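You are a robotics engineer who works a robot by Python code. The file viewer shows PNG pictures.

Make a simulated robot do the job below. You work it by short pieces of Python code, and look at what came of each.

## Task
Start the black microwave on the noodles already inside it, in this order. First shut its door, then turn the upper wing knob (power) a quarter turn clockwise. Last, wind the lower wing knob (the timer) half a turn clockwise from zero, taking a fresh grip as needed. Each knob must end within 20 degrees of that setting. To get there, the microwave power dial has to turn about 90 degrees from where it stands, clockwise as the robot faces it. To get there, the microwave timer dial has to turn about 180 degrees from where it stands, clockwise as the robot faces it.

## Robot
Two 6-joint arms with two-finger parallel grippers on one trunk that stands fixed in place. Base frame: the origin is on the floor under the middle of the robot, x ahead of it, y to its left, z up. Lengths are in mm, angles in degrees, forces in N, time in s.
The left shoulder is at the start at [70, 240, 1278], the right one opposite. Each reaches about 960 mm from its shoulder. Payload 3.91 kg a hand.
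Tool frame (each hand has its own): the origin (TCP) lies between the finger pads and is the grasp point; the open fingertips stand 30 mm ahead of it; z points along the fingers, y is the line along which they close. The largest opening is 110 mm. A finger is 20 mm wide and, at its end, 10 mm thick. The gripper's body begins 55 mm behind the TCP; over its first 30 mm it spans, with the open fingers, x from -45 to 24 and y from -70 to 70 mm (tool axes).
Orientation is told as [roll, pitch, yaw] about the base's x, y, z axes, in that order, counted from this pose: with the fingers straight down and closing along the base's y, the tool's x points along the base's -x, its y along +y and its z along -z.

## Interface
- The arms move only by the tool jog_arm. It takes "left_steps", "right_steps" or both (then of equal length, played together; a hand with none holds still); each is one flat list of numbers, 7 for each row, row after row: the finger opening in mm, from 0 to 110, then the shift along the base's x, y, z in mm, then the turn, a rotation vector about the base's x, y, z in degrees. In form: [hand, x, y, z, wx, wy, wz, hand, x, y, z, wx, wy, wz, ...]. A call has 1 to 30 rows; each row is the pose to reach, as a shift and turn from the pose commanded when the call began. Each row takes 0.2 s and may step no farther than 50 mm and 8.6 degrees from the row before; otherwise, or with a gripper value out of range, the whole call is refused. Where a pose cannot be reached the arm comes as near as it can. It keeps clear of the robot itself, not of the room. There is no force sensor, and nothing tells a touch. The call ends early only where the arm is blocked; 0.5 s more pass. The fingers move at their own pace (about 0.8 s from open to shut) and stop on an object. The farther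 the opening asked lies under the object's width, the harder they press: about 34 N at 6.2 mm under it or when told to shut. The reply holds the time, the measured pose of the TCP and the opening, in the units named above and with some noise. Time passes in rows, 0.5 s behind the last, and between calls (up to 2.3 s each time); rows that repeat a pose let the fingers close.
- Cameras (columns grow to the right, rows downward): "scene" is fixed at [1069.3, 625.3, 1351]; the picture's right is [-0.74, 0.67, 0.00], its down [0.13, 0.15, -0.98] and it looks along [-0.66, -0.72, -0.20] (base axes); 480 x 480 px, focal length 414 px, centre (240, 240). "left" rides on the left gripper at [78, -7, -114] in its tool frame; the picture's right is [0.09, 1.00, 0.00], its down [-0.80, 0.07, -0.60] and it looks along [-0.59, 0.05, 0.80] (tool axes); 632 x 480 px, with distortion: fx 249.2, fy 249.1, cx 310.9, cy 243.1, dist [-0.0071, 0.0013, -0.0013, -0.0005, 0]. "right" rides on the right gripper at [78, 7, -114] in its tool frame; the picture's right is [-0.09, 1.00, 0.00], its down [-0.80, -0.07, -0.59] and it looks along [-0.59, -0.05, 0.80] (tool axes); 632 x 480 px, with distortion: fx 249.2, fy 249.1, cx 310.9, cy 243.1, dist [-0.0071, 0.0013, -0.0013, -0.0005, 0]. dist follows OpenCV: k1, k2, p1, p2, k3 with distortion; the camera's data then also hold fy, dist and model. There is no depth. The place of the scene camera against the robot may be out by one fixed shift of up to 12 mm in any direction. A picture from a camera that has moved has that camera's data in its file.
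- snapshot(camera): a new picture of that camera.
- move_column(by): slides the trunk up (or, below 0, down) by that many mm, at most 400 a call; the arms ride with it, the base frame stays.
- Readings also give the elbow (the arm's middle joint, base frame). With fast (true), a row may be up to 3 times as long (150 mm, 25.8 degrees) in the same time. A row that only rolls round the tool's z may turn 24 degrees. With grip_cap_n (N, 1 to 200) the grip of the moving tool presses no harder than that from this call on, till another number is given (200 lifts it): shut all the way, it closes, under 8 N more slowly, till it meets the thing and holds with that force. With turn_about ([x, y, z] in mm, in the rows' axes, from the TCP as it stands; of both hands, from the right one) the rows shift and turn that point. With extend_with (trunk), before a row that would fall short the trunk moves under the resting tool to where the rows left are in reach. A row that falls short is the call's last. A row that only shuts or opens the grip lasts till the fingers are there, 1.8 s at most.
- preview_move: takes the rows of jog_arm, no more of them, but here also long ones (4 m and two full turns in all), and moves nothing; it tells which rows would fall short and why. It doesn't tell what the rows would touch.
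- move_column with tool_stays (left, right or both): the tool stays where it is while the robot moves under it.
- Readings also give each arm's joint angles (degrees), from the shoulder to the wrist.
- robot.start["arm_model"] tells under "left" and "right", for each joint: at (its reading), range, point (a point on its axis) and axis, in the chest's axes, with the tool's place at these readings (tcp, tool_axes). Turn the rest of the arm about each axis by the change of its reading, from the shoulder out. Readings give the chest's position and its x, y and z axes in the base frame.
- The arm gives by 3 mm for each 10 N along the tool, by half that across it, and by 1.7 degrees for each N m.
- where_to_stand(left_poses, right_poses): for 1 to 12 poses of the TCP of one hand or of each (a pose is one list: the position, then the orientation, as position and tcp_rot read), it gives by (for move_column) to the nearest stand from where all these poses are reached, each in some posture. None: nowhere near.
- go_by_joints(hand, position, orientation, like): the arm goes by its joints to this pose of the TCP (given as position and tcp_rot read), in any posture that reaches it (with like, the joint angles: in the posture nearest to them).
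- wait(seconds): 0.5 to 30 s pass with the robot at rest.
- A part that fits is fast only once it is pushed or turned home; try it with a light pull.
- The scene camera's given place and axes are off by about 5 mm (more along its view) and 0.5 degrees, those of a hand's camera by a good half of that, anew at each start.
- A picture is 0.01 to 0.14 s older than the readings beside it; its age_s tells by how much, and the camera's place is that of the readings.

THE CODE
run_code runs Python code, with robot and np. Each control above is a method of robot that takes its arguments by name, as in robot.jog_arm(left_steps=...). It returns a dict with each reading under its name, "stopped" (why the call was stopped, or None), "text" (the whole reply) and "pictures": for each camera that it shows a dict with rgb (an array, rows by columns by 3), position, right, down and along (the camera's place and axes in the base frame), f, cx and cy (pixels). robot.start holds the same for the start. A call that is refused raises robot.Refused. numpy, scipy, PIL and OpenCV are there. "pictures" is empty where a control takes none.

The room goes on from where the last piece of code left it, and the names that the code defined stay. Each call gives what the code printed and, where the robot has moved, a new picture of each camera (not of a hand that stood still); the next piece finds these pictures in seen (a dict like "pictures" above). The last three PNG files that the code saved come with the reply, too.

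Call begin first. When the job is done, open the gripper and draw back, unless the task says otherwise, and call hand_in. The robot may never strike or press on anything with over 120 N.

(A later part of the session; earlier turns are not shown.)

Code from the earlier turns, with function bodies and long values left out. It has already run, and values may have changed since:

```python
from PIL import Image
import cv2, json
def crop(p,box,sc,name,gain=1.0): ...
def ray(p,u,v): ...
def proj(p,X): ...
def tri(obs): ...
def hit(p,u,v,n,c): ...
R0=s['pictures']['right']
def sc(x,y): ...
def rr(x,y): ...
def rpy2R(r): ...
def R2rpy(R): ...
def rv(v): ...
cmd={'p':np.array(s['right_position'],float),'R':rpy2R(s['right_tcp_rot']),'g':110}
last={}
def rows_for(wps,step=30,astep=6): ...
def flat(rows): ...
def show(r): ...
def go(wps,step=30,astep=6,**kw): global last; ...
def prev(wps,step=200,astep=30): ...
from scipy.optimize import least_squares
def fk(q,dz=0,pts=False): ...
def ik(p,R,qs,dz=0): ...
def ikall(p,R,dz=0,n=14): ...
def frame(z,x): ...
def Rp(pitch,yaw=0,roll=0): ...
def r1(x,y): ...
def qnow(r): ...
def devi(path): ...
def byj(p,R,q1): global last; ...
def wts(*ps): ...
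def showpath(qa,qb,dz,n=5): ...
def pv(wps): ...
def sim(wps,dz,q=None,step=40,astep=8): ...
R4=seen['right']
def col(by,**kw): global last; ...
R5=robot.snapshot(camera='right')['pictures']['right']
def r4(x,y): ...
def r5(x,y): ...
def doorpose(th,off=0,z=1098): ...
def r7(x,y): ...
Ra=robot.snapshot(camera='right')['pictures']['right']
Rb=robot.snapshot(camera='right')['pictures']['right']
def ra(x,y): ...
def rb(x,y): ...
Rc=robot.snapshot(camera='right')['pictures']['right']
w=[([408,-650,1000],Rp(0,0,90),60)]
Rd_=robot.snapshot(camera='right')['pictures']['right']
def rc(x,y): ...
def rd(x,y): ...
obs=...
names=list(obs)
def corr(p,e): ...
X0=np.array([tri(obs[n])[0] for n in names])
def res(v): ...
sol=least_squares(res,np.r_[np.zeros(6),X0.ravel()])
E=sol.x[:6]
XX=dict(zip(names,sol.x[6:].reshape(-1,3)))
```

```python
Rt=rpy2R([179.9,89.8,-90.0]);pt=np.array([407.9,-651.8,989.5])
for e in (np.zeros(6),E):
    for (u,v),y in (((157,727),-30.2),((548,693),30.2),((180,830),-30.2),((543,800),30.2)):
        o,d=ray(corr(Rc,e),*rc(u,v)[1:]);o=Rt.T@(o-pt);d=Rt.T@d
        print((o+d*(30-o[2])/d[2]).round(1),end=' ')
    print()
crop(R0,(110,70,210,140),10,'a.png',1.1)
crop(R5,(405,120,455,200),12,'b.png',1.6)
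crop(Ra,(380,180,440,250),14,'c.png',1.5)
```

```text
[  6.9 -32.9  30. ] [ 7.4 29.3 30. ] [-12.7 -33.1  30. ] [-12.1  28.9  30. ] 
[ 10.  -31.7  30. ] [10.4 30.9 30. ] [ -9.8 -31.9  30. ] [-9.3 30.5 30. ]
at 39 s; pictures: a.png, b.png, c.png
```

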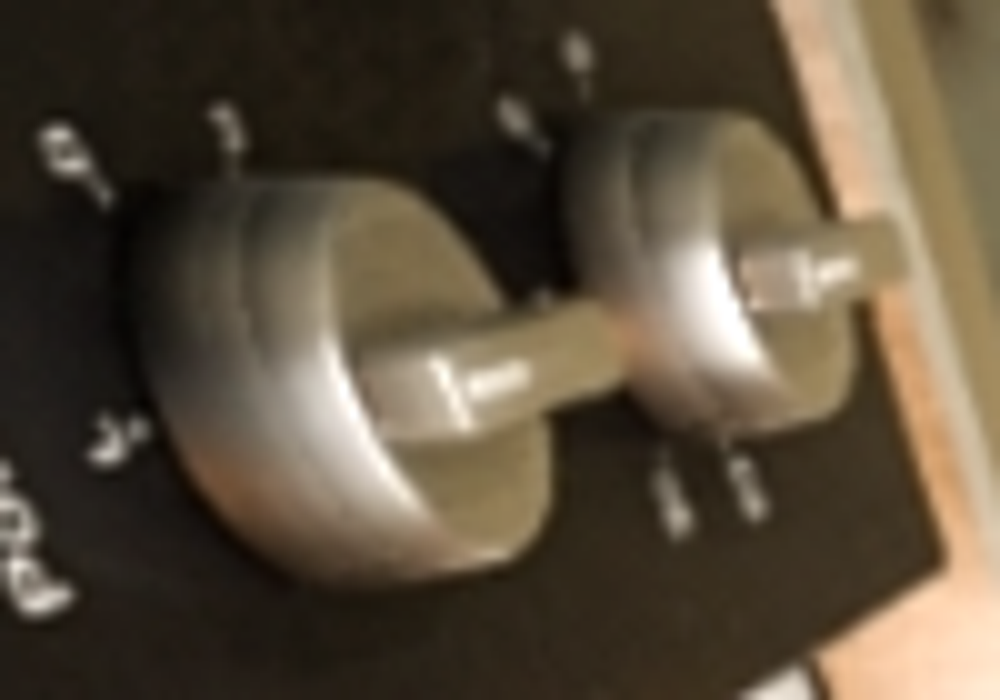

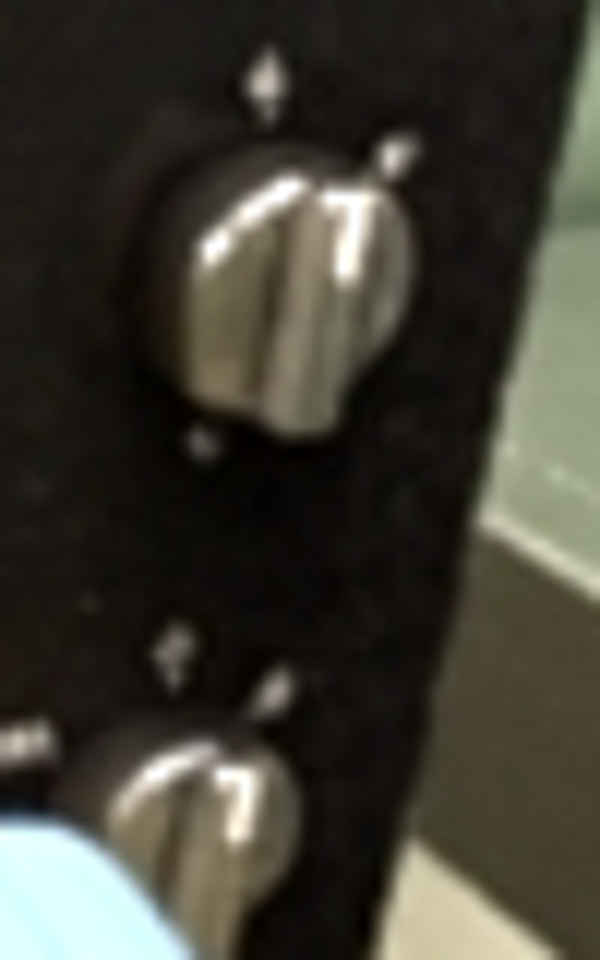

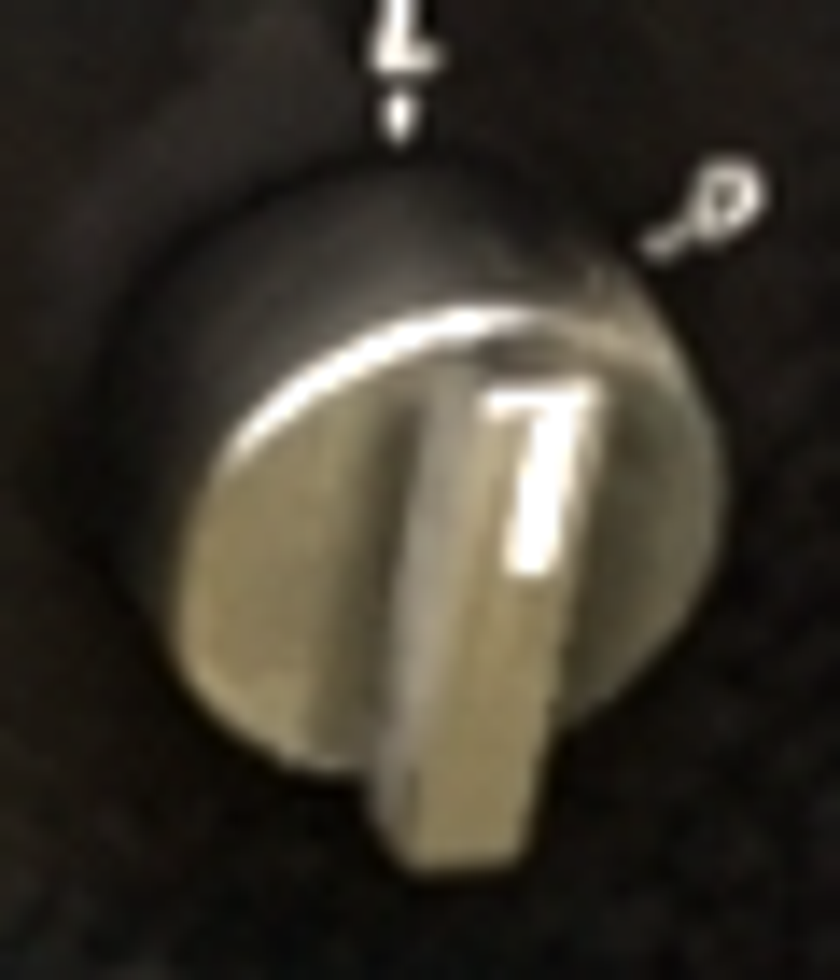

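```python
KP=np.array([406.5,1045.]);KT=np.array([406.9,946.])
def kp(K,y): return np.array([K[0],y,K[1]])
go([(kp(KP,-655),Rp(0),24)],step=25,astep=8)
go([(kp(KP,-678),Rp(0),24)],step=8)
r=go([(kp(KP,-686),Rp(0),24)]*2,step=4)
Re=robot.snapshot(camera='right')['pictures']['right']
crop(Re,(240,130,390,280),6,'a.png',1.4)
```

```text
stop: None | pos [405.0, -654.4, 1044.8] rot [156.0, 89.8, -113.8] w 24.1 q [-8.0, 43.8, 0.0, 106.9, -47.6, -101.5, -94.4] elb [47.2, -523.1, 1032.4] t 42.5
stop: None | pos [406.5, -678.3, 1043.8] rot [175.4, 89.9, -94.5] w 24.1 q [-8.6, 47.1, 0.0, 104.7, -44.1, -100.6, -91.4] elb [46.2, -537.0, 1050.8] t 43.5
stop: None | pos [405.9, -685.3, 1044.6] rot [173.7, 89.8, -96.2] w 24.1 q [-9.0, 48.3, 0.0, 104.1, -42.9, -100.3, -90.4] elb [44.3, -547.1, 1057.4] t 44.2
at 44 s; pictures: scene, right, a.png
```

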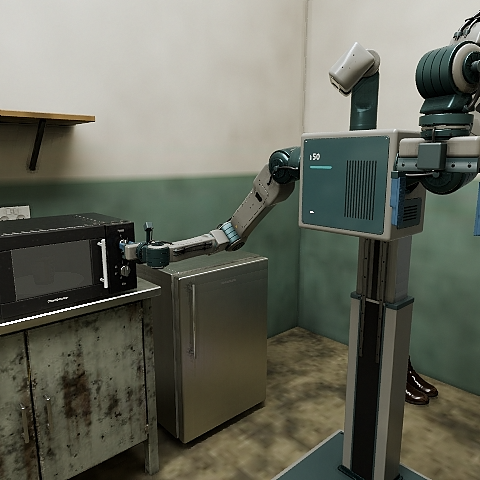

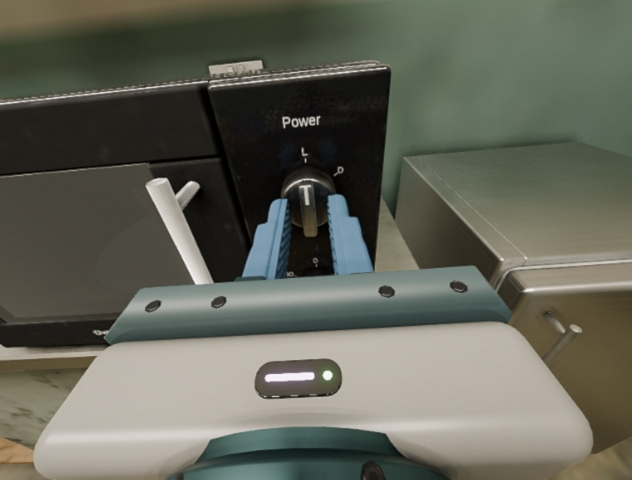

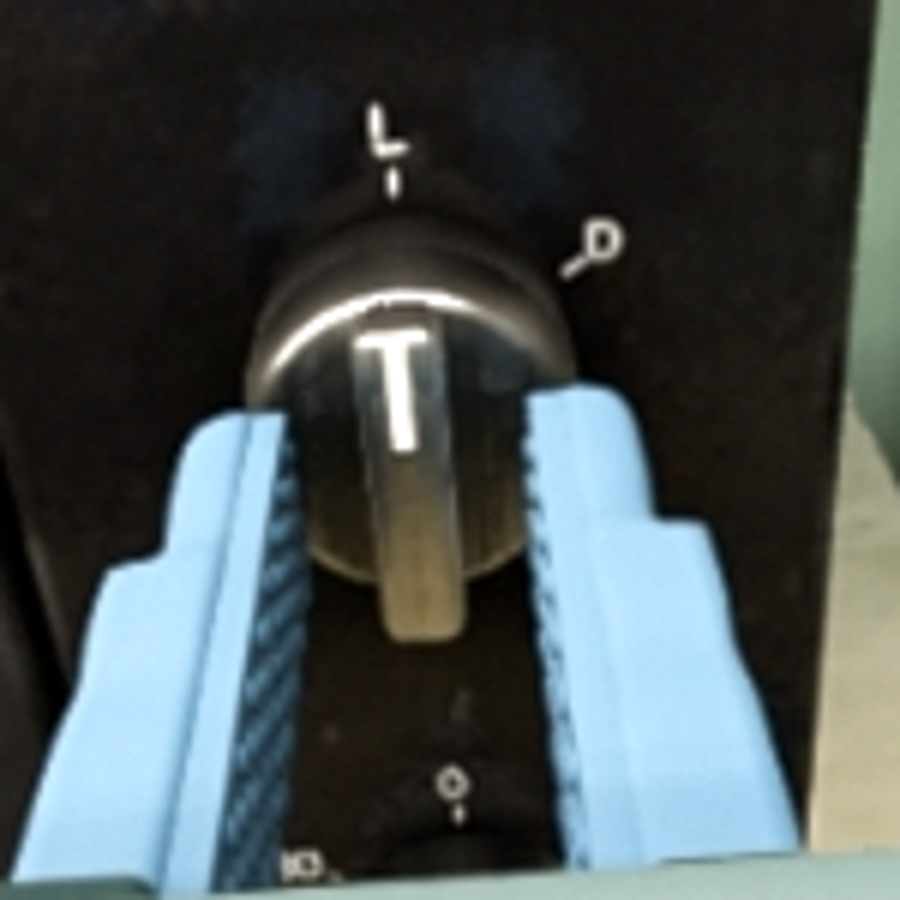

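```python
for y in (-689,-691,-693,-695,-697):
    r=go([(kp(KP,y),Rp(0),24)]*2,step=4);e=r['right_position'][1]-y;print('  err',round(e,1))
    if e>1.6: break
Rf=robot.snapshot(camera='right')['pictures']['right']
crop(Rf,(240,130,390,280),6,'a.png',1.4)
```

```text
stop: None | pos [406.3, -689.5, 1044.4] rot [174.6, 89.8, -95.2] w 24.1 q [-9.1, 48.7, 0.0, 103.7, -42.4, -100.1, -90.0] elb [50.1, -549.4, 1057.5] t 45.2
  err -0.5
stop: None | pos [406.9, -691.4, 1043.2] rot [176.6, 89.8, -93.2] w 24.1 q [-9.0, 48.9, 0.0, 103.4, -42.1, -99.9, -89.8] elb [47.5, -550.0, 1059.2] t 45.8
  err -0.4
stop: None | pos [407.1, -691.1, 1041.9] rot [175.3, 89.9, -94.6] w 24.1 q [-9.0, 49.0, 0.0, 103.2, -42.0, -99.8, -89.7] elb [47.5, -550.0, 1059.2] t 46.5
  err 1.9
at 46 s; pictures: scene, right, a.png
```

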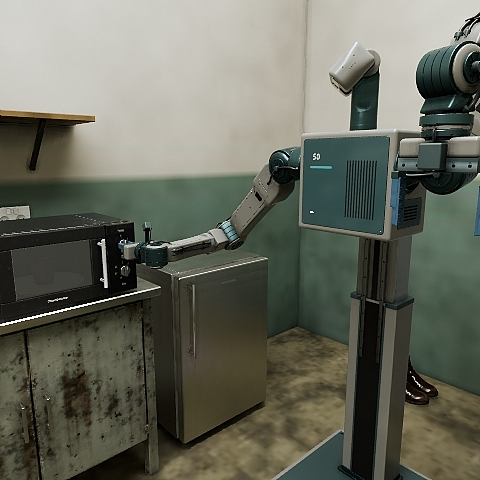

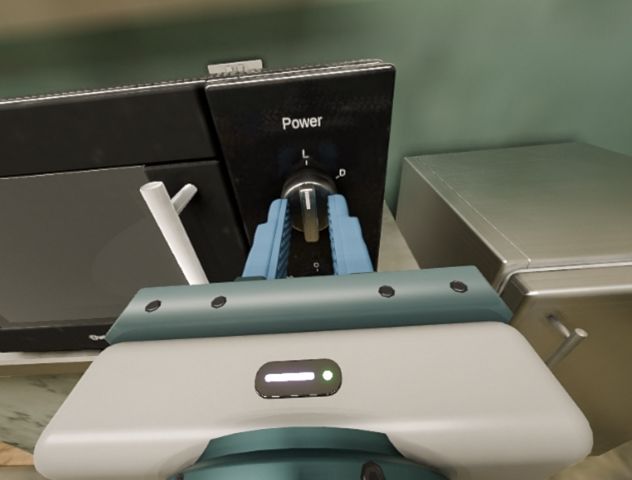

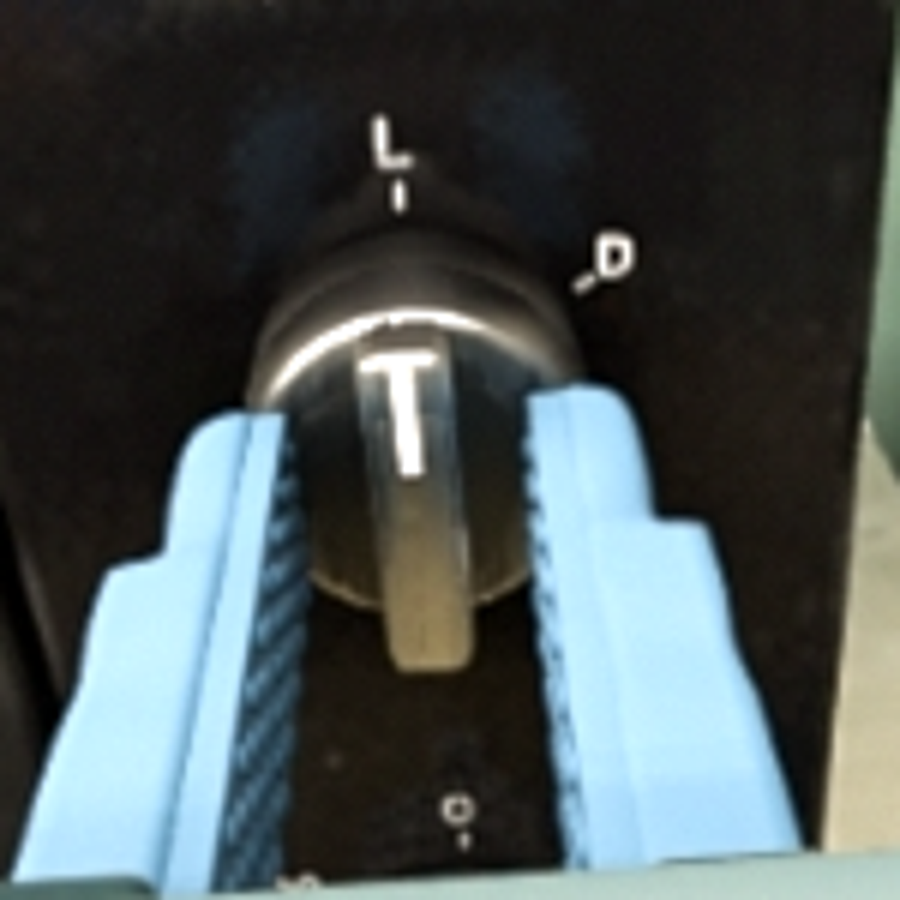

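```python
KP=np.array([406.5,1045.6]);Y=-690.6
go([(kp(KP,Y),Rp(0),24)]*2)
go([(kp(KP,Y),Rp(0),0)]*4,grip_cap_n=30)
print('width',last['right_gripper_width'])
go([(kp(KP,Y),Rp(0,0,30),0)],astep=4)
Rg=robot.snapshot(camera='right')['pictures']['right']
crop(Rg,(230,120,390,280),5.5,'a.png',1.4)
```

```text
stop: None | pos [406.6, -690.8, 1042.4] rot [179.7, 89.8, -90.3] w 24.1 q [-9.1, 49.0, 0.0, 103.4, -42.0, -100.0, -89.8] elb [46.6, -550.1, 1056.2] t 47.0
stop: None | pos [406.5, -692.0, 1044.7] rot [171.9, 89.9, -98.0] w 8.6 q [-9.0, 49.0, 0.0, 103.4, -42.0, -100.0, -89.9] elb [48.9, -549.1, 1058.3] t 48.7
width 8.6
stop: None | pos [406.5, -692.0, 1044.6] rot [-90.3, 60.1, -0.1] w 8.6 q [-8.9, 48.9, 0.0, 103.3, -42.0, -100.1, -60.0] elb [48.9, -549.1, 1058.3] t 50.8
at 51 s; pictures: scene, right, a.png
```

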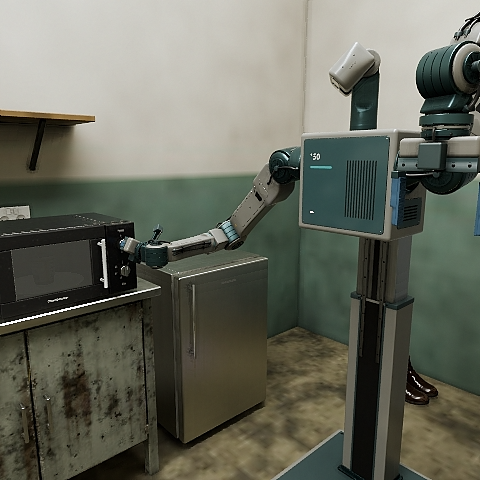

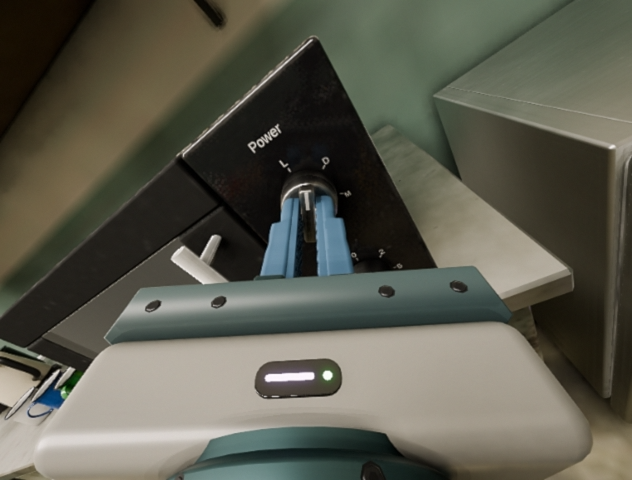

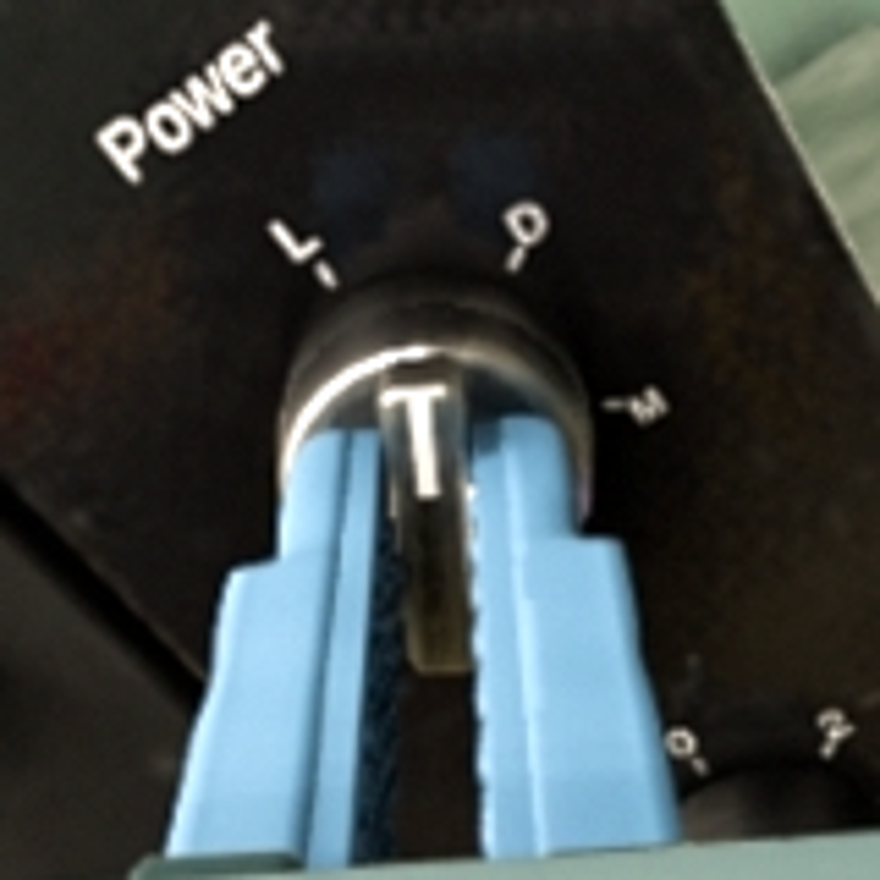

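```python
go([(kp(KP,Y),Rp(0,0,90),0)],astep=4)
Rh=robot.snapshot(camera='right')['pictures']['right']
go([(kp(KP,Y),Rp(0,0,90),26)]*3)
go([(kp(KP,-650),Rp(0,0,90),26)],step=10)
Ri=robot.snapshot(camera='right')['pictures']['right']
crop(Rh,(230,120,390,280),5,'a.png',1.4);crop(Ri,(230,100,490,260),4,'b.png',1.4)
```

```text
stop: None | pos [406.4, -692.0, 1044.6] rot [-90.0, 0.0, 0.0] w 8.6 q [-8.9, 48.9, 0.0, 103.3, -41.9, -100.2, 0.0] elb [48.9, -549.1, 1058.3] t 54.3
stop: None | pos [406.8, -691.8, 1044.2] rot [-90.0, 0.1, 0.0] w 26.0 q [-8.8, 48.8, 0.0, 103.3, -42.0, -100.1, 0.0] elb [48.9, -549.1, 1058.3] t 55.5
stop: None | pos [406.8, -649.2, 1046.3] rot [-90.0, 0.1, 0.0] w 26.0 q [-7.5, 43.0, 0.0, 107.3, -48.4, -101.9, -5.3] elb [51.4, -518.7, 1030.4] t 57.2
at 57 s; pictures: scene, right, a.png, b.png
```

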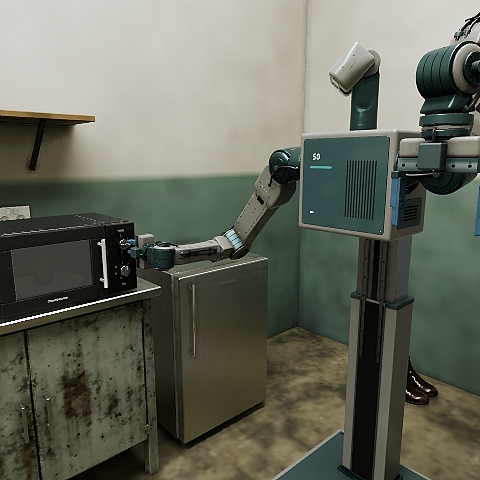

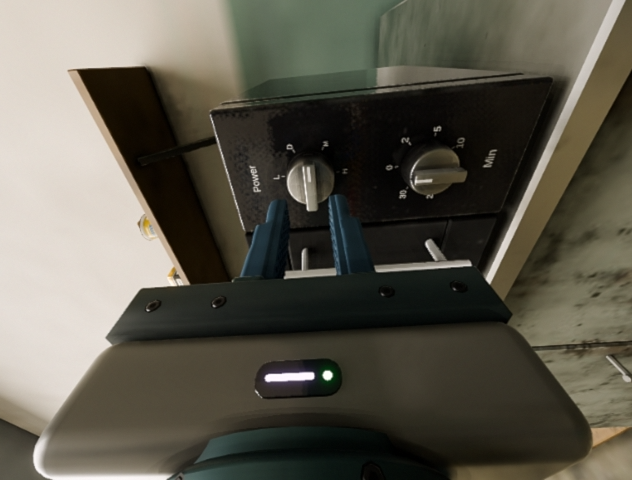

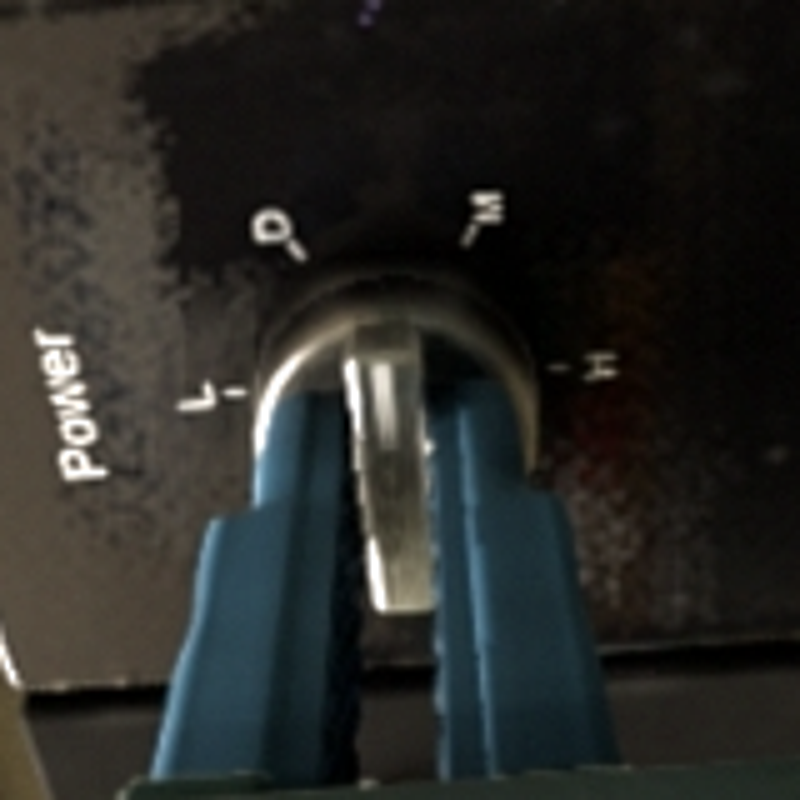

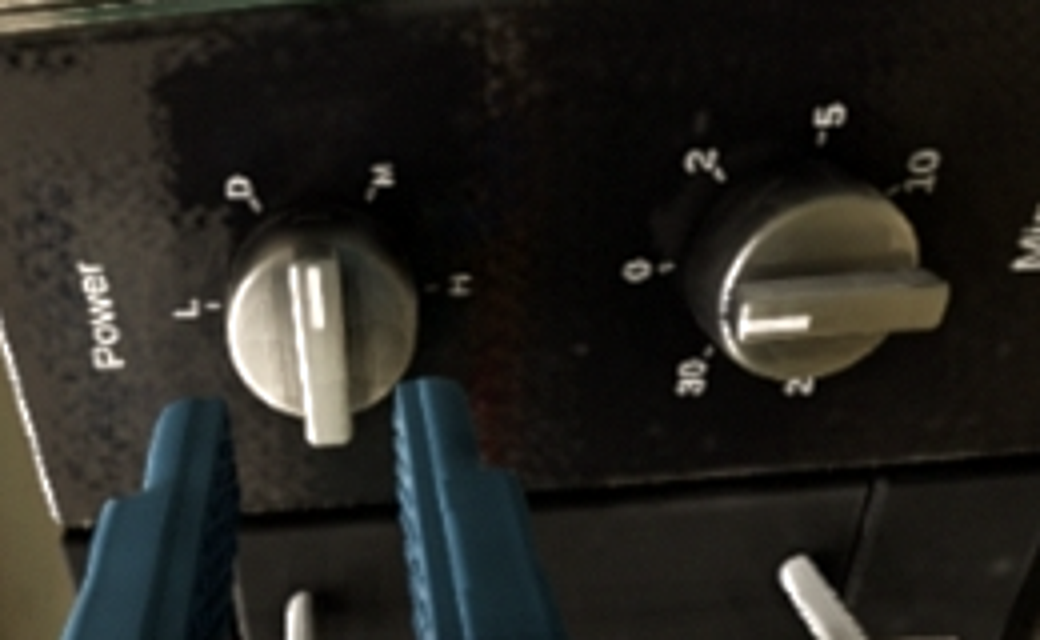

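```python
print('counter edge',hit(R0,548/3,40/3,[0,0,1],860),hit(R0,745/3,720/3,[0,0,1],860),tri([sc(803,537),(R4,*[0,0])])[1] if False else '')
print('counter corner',tri([sc(803,537),(R5,471,217)]))
KT=np.array([406.9,946.8])
w=[(kp(KT,-655),Rp(0),24),(kp(KT,-691),Rp(0),24),(kp(KT,-691),Rp(0,0,90),24),(kp(KT,-691),Rp(0,0,180),24),(kp(KT,-650),Rp(0,0,180),24)]
sim(w,50);t=prev(w)['text']
if 'short' not in t:
    go([w[0]],step=20,astep=7)
    go([(kp(KT,-678),Rp(0),24)],step=8)
    go([(kp(KT,-686),Rp(0),24)]*2,step=4)
    Rj=robot.snapshot(camera='right')['pictures']['right']
    crop(Rj,(240,130,390,280),6,'a.png',1.4)
```

```text
counter edge [ 309.9 -732.1  860. ] [ 724.  -732.6  860. ] 
counter corner (array([ 242.8, -754.6,  838.5]), [4.8, 4.8])
min [  -8.   33.   90.  -57. -101.  -86.] max [ -7.  42. 106. -49. -90.  97.] err 0.0 end [ -7.  33.  94. -57. -92.  93.] elb [  48. -464.  985.]
every row is in reach
stop: None | pos [407.8, -653.9, 944.7] rot [18.5, 89.8, 108.4] w 24.3 q [-7.0, 33.8, 0.0, 94.0, -56.1, -92.2, -86.2] elb [47.5, -468.1, 989.9] t 60.3
stop: None | pos [406.9, -677.1, 946.1] rot [-2.7, 89.8, 87.3] w 24.3 q [-7.2, 36.5, 0.0, 92.1, -53.4, -91.2, -84.3] elb [50.4, -486.0, 999.5] t 61.9
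stop: None | pos [408.2, -685.5, 945.4] rot [-0.7, 89.9, 89.3] w 24.3 q [-7.0, 37.1, 0.0, 91.1, -52.7, -90.7, -83.8] elb [49.5, -488.3, 1003.7] t 62.8
at 63 s; pictures: scene, right, a.png
```

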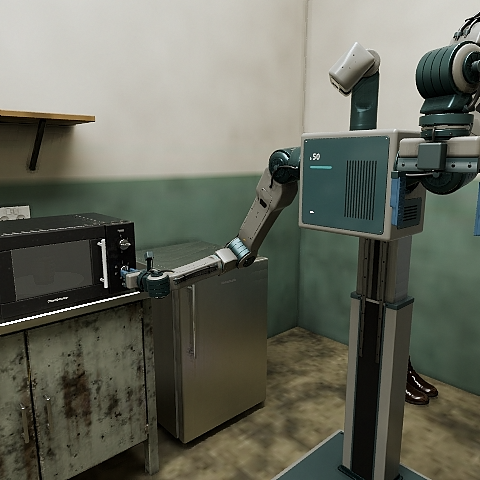

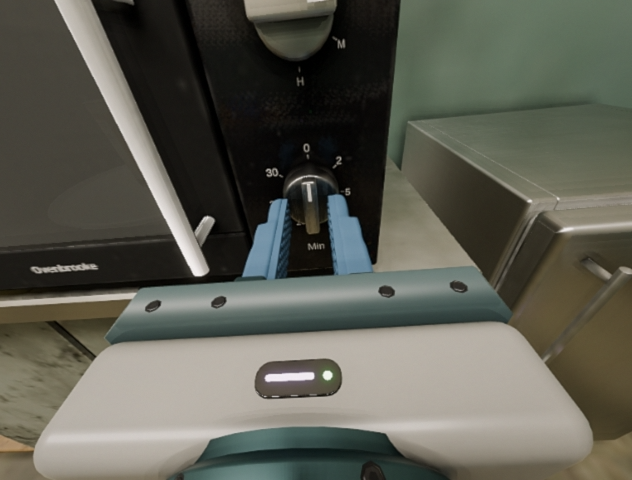

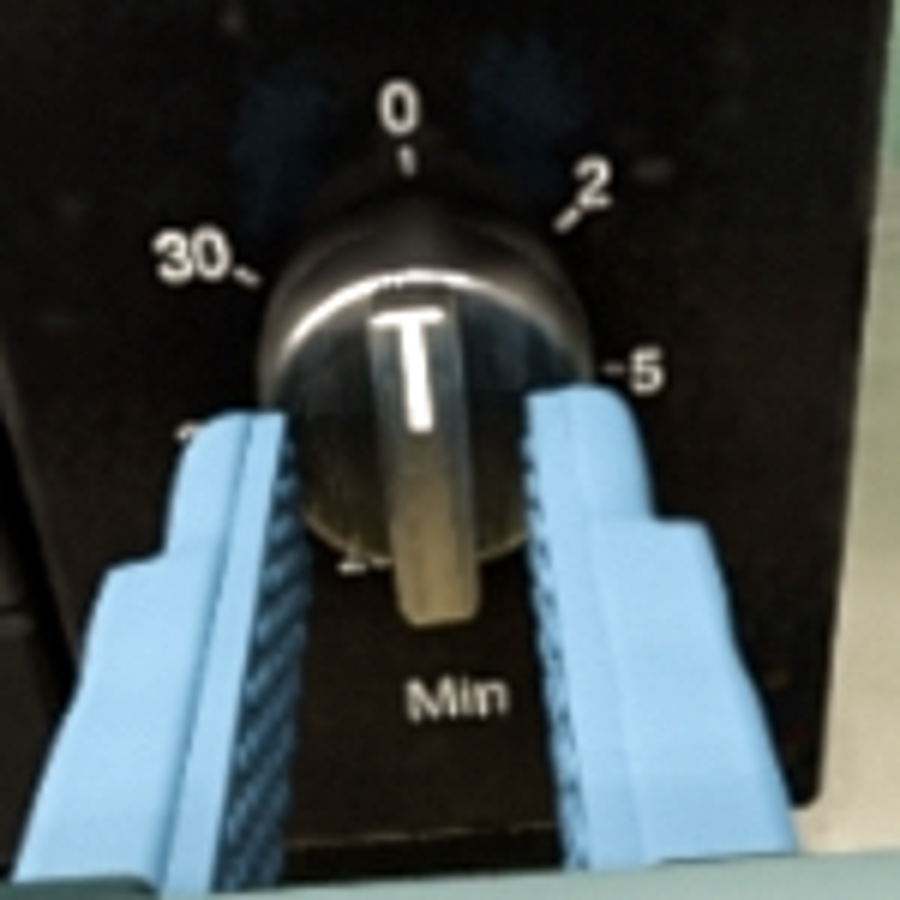

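```python
KT=np.array([406.5,948.4])
go([(kp(KT,-688),Rp(0),24)]*2)
go([(kp(KT,Y),Rp(0),24)]*2)
Rk0=robot.snapshot(camera='right')['pictures']['right']
go([(kp(KT,Y),Rp(0),0)]*4,grip_cap_n=30)
wd=last['right_gripper_width']
if 6<wd<11:
    go([(kp(KT,Y),Rp(0,0,90),0)],astep=4)
Rl=robot.snapshot(camera='right')['pictures']['right']
crop(Rk0,(240,130,390,280),6,'a.png',1.4);crop(Rl,(230,120,390,280),5,'b.png',1.4)
```

```text
stop: None | pos [407.1, -689.3, 946.3] rot [0.8, 89.8, 90.8] w 24.3 q [-7.2, 37.7, 0.0, 91.3, -52.2, -90.7, -83.7] elb [49.4, -490.3, 1003.0] t 63.4
stop: None | pos [406.9, -690.0, 946.3] rot [-0.3, 89.7, 89.8] w 24.3 q [-7.3, 37.9, 0.0, 91.1, -51.9, -90.6, -83.5] elb [50.6, -489.9, 1007.0] t 63.9
stop: None | pos [406.6, -689.8, 946.8] rot [5.5, 89.9, 95.3] w 9.1 q [-7.2, 37.9, 0.0, 91.1, -51.9, -90.7, -83.6] elb [50.6, -489.9, 1007.0] t 65.6
stop: None | pos [406.5, -689.8, 946.7] rot [-90.1, 0.3, 0.3] w 9.1 q [-7.4, 37.9, 0.0, 91.1, -52.0, -90.5, 6.3] elb [46.7, -494.5, 1004.9] t 70.7
at 71 s; pictures: scene, right, a.png, b.png
```

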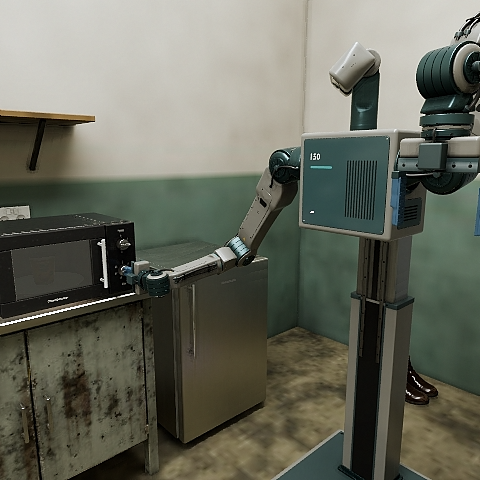

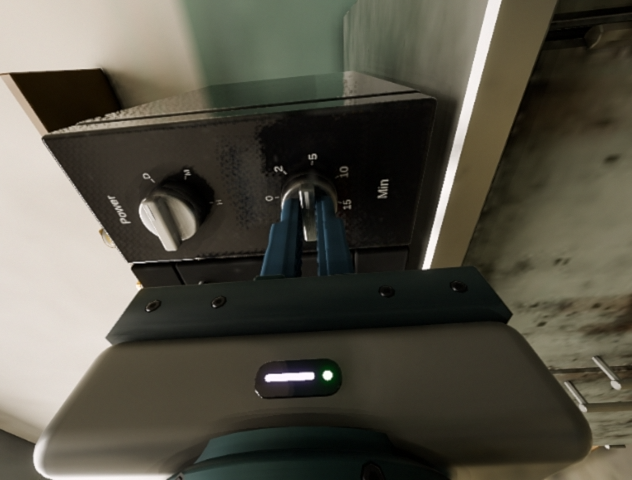

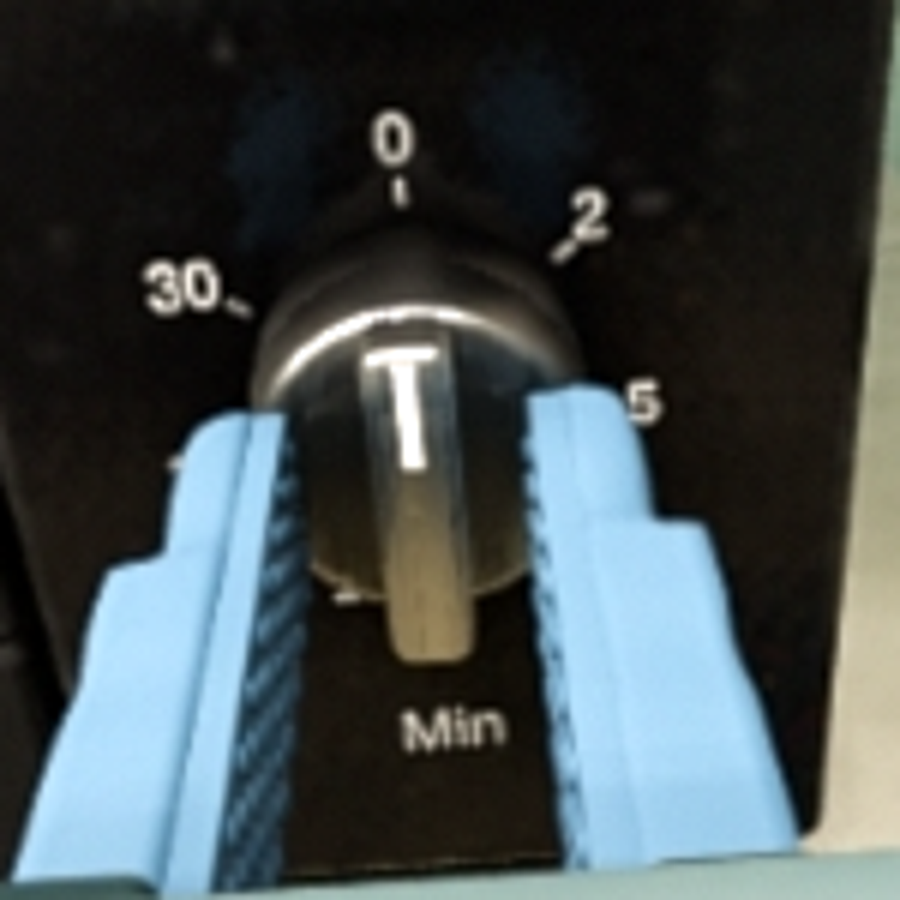

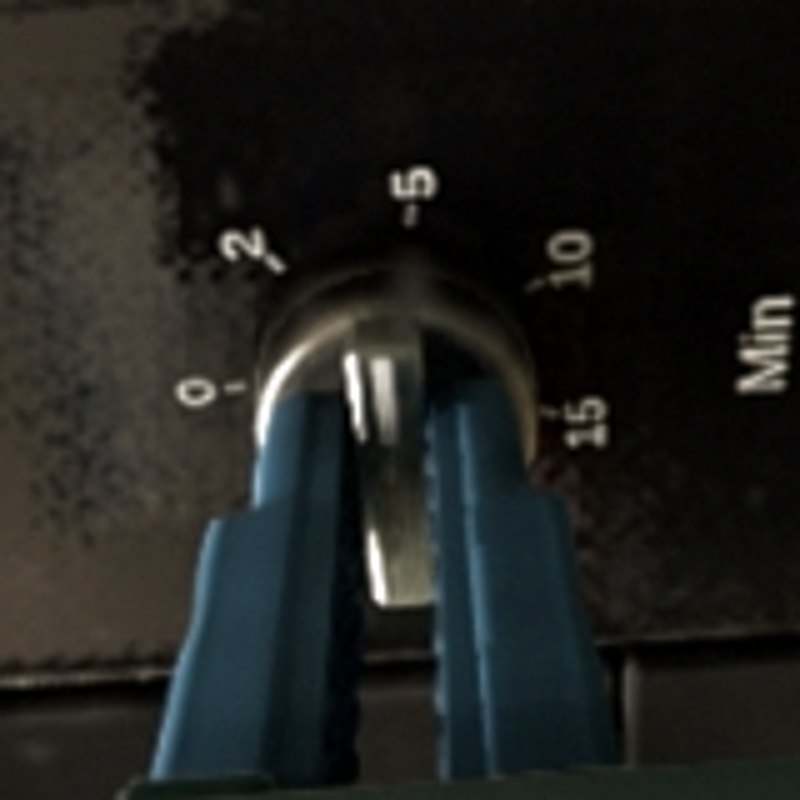

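```python
go([(kp(KT,Y),Rp(0,0,135),0),(kp(KT,Y),Rp(0,0,181),0)],astep=4)
Rm=robot.snapshot(camera='right')['pictures']['right']
if not last['stopped']:
    go([(kp(KT,Y),Rp(0,0,181),28)]*3)
    go([(kp(KT,-645),Rp(0,0,181),28)],step=10)
Rn=robot.snapshot(camera='right')['pictures']['right']
crop(Rm,(230,120,390,280),5,'a.png',1.4);crop(Rn,(230,100,390,280),5,'b.png',1.4)
```

```text
stop: None | pos [406.6, -689.8, 946.6] rot [99.6, -89.2, 170.4] w 9.1 q [-7.2, 37.8, 0.0, 90.9, -52.4, -90.6, 97.6] elb [49.9, -489.8, 1005.4] t 79.8
stop: None | pos [407.3, -690.5, 946.9] rot [99.0, -88.9, 171.1] w 27.8 q [-7.1, 37.8, 0.0, 90.7, -52.4, -90.5, 97.6] elb [49.9, -488.4, 1003.5] t 81.5
stop: None | pos [406.6, -645.5, 946.4] rot [99.2, -89.1, 170.6] w 27.8 q [-7.3, 32.6, 0.0, 95.0, -57.6, -92.7, 94.2] elb [48.9, -459.5, 984.3] t 83.3
at 84 s; pictures: scene, right, a.png, b.png
```

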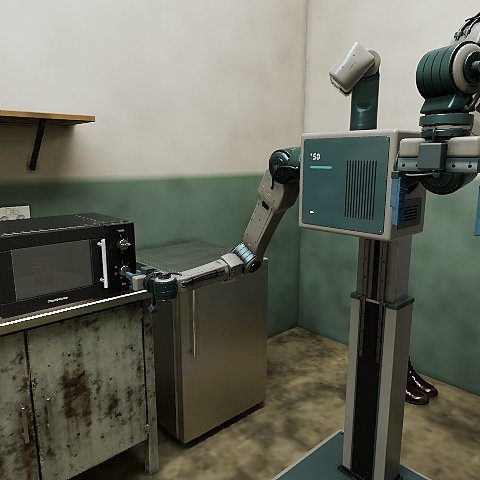

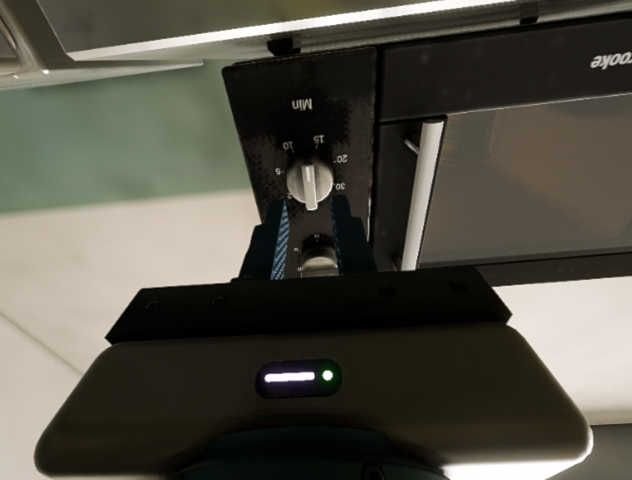

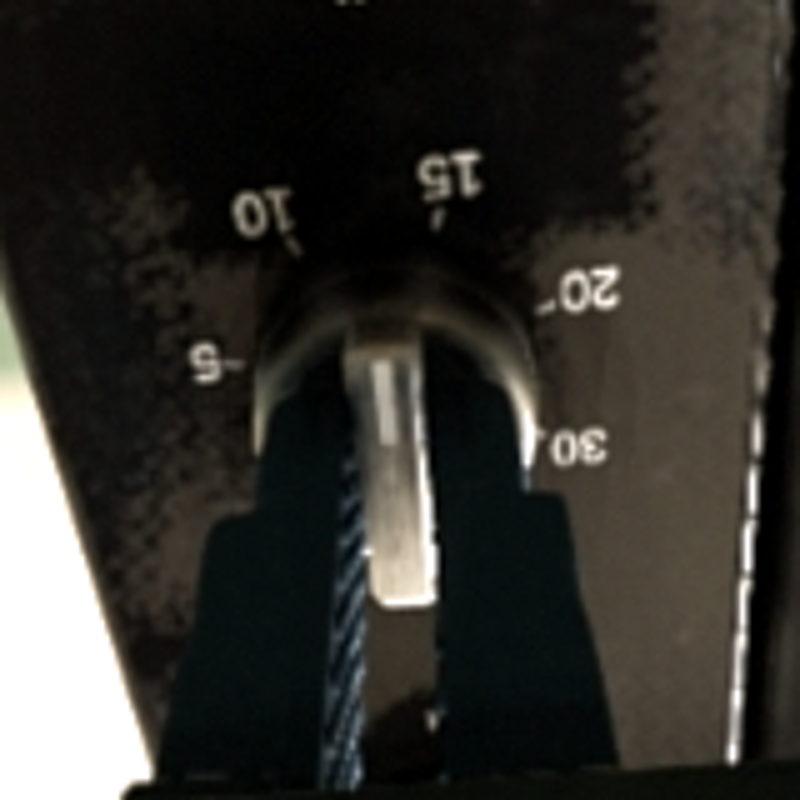

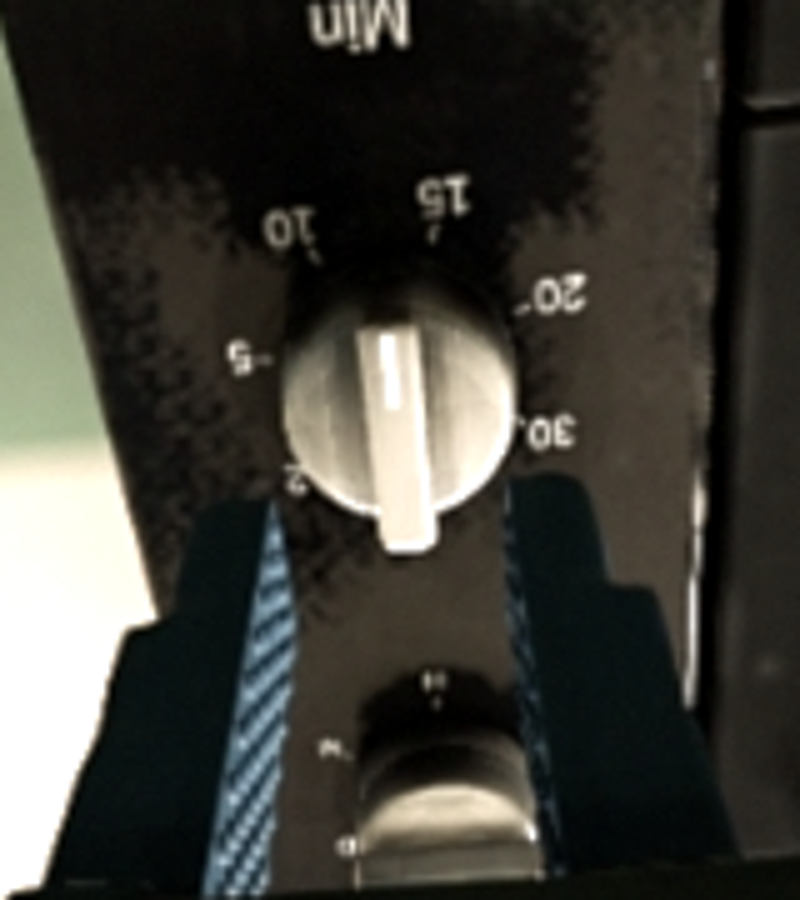

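```python
go([([407,-615,990],Rp(0,0,181),60),([407,-615,990],Rp(0,0,90),60),([407,-625,990],Rp(0),110)],step=20,astep=8)
Ro=robot.snapshot(camera='right')['pictures']['right']
pc=corr(Ro,E)
xs=np.arange(480,340,-0.25);zs=np.arange(1120,880,-0.25)
G=np.stack(np.meshgrid(xs,zs),-1).reshape(-1,2)
uv=proj(pc,np.c_[G[:,0],np.full(len(G),-714),G[:,1]]).reshape(len(zs),len(xs),2).astype(np.float32)
Image.fromarray(np.clip(cv2.remap(Ro['rgb'],uv[...,0],uv[...,1],cv2.INTER_CUBIC)*1.4,0,255).astype(np.uint8)).save('a.png')
w=[([480,-560,1090],Rp(0),110)];sim(w,50);go(w,step=25)
Rq=robot.snapshot(camera='right')['pictures']['right']
crop(Rq,(80,40,480,280),3,'b.png',1.5)
```

```text
stop: None | pos [407.0, -624.8, 988.7] rot [-41.3, 89.8, 48.9] w 109.9 q [-7.3, 33.6, 0.0, 102.6, -56.8, -96.9, -92.9] elb [46.9, -469.0, 986.0] t 93.0
min [  -4.   24.  104.  -67.  -98. -114.] max [  8.  31. 107. -59. -97. -99.] err 0.0 end [   8.   24.  107.  -67.  -97. -114.] elb [ 146. -405.  960.]
stop: None | pos [480.3, -560.0, 1090.0] rot [-47.9, 89.8, 42.2] w 109.9 q [8.2, 24.0, 0.0, 107.6, -66.8, -97.1, -114.0] elb [144.7, -406.3, 961.3] t 97.8
at 99 s; pictures: scene, right, a.png, b.png
```

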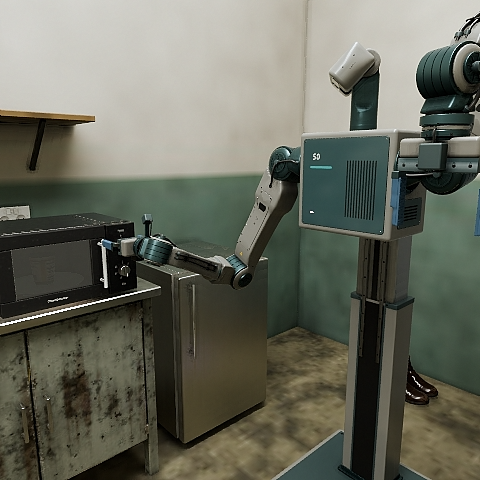

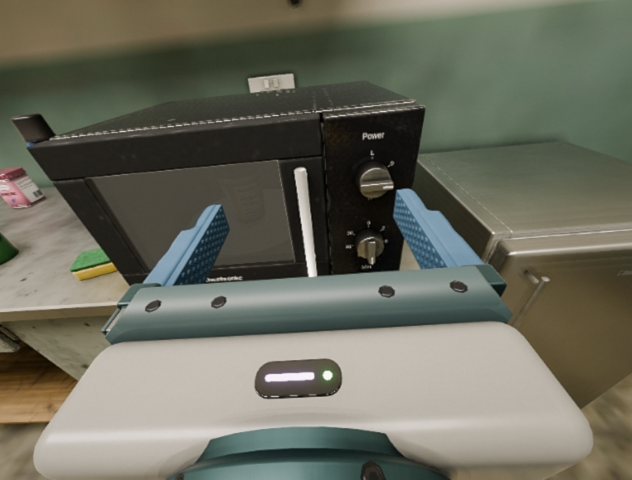

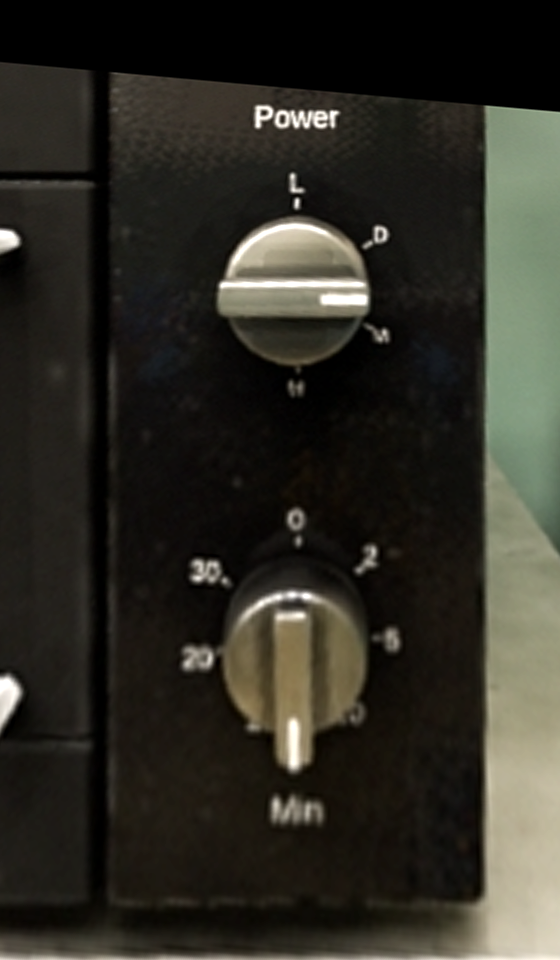

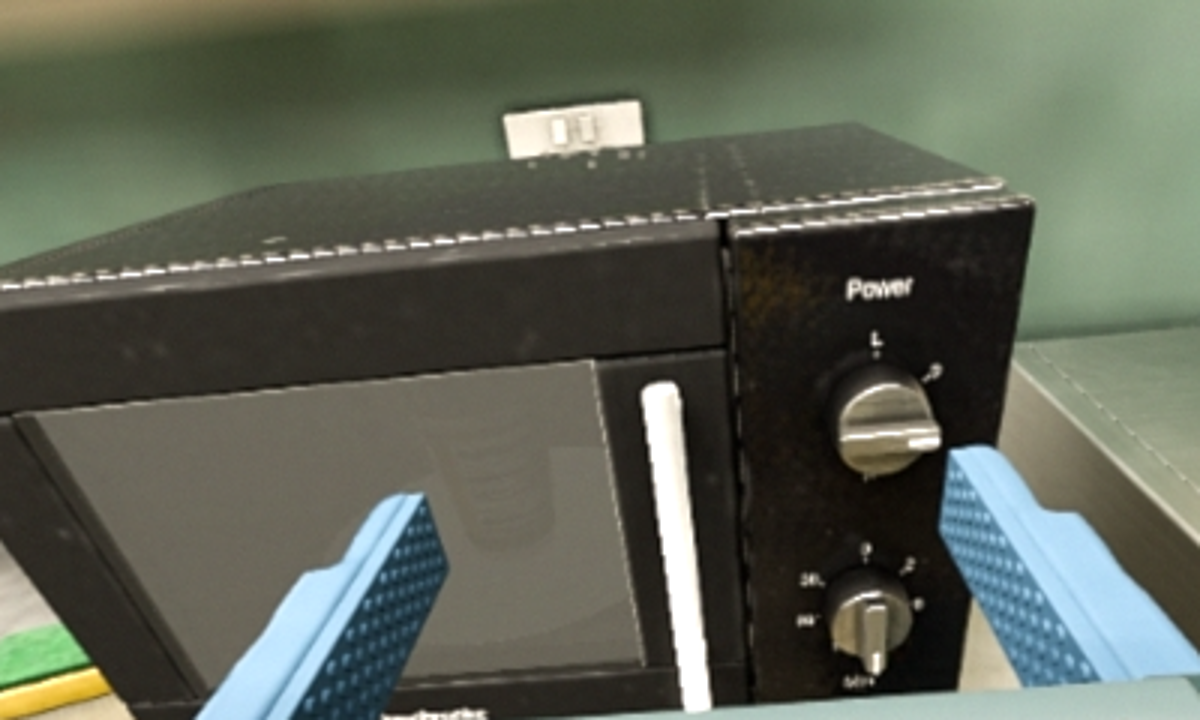

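Request:
hand_in()

```text
Handed in.
```

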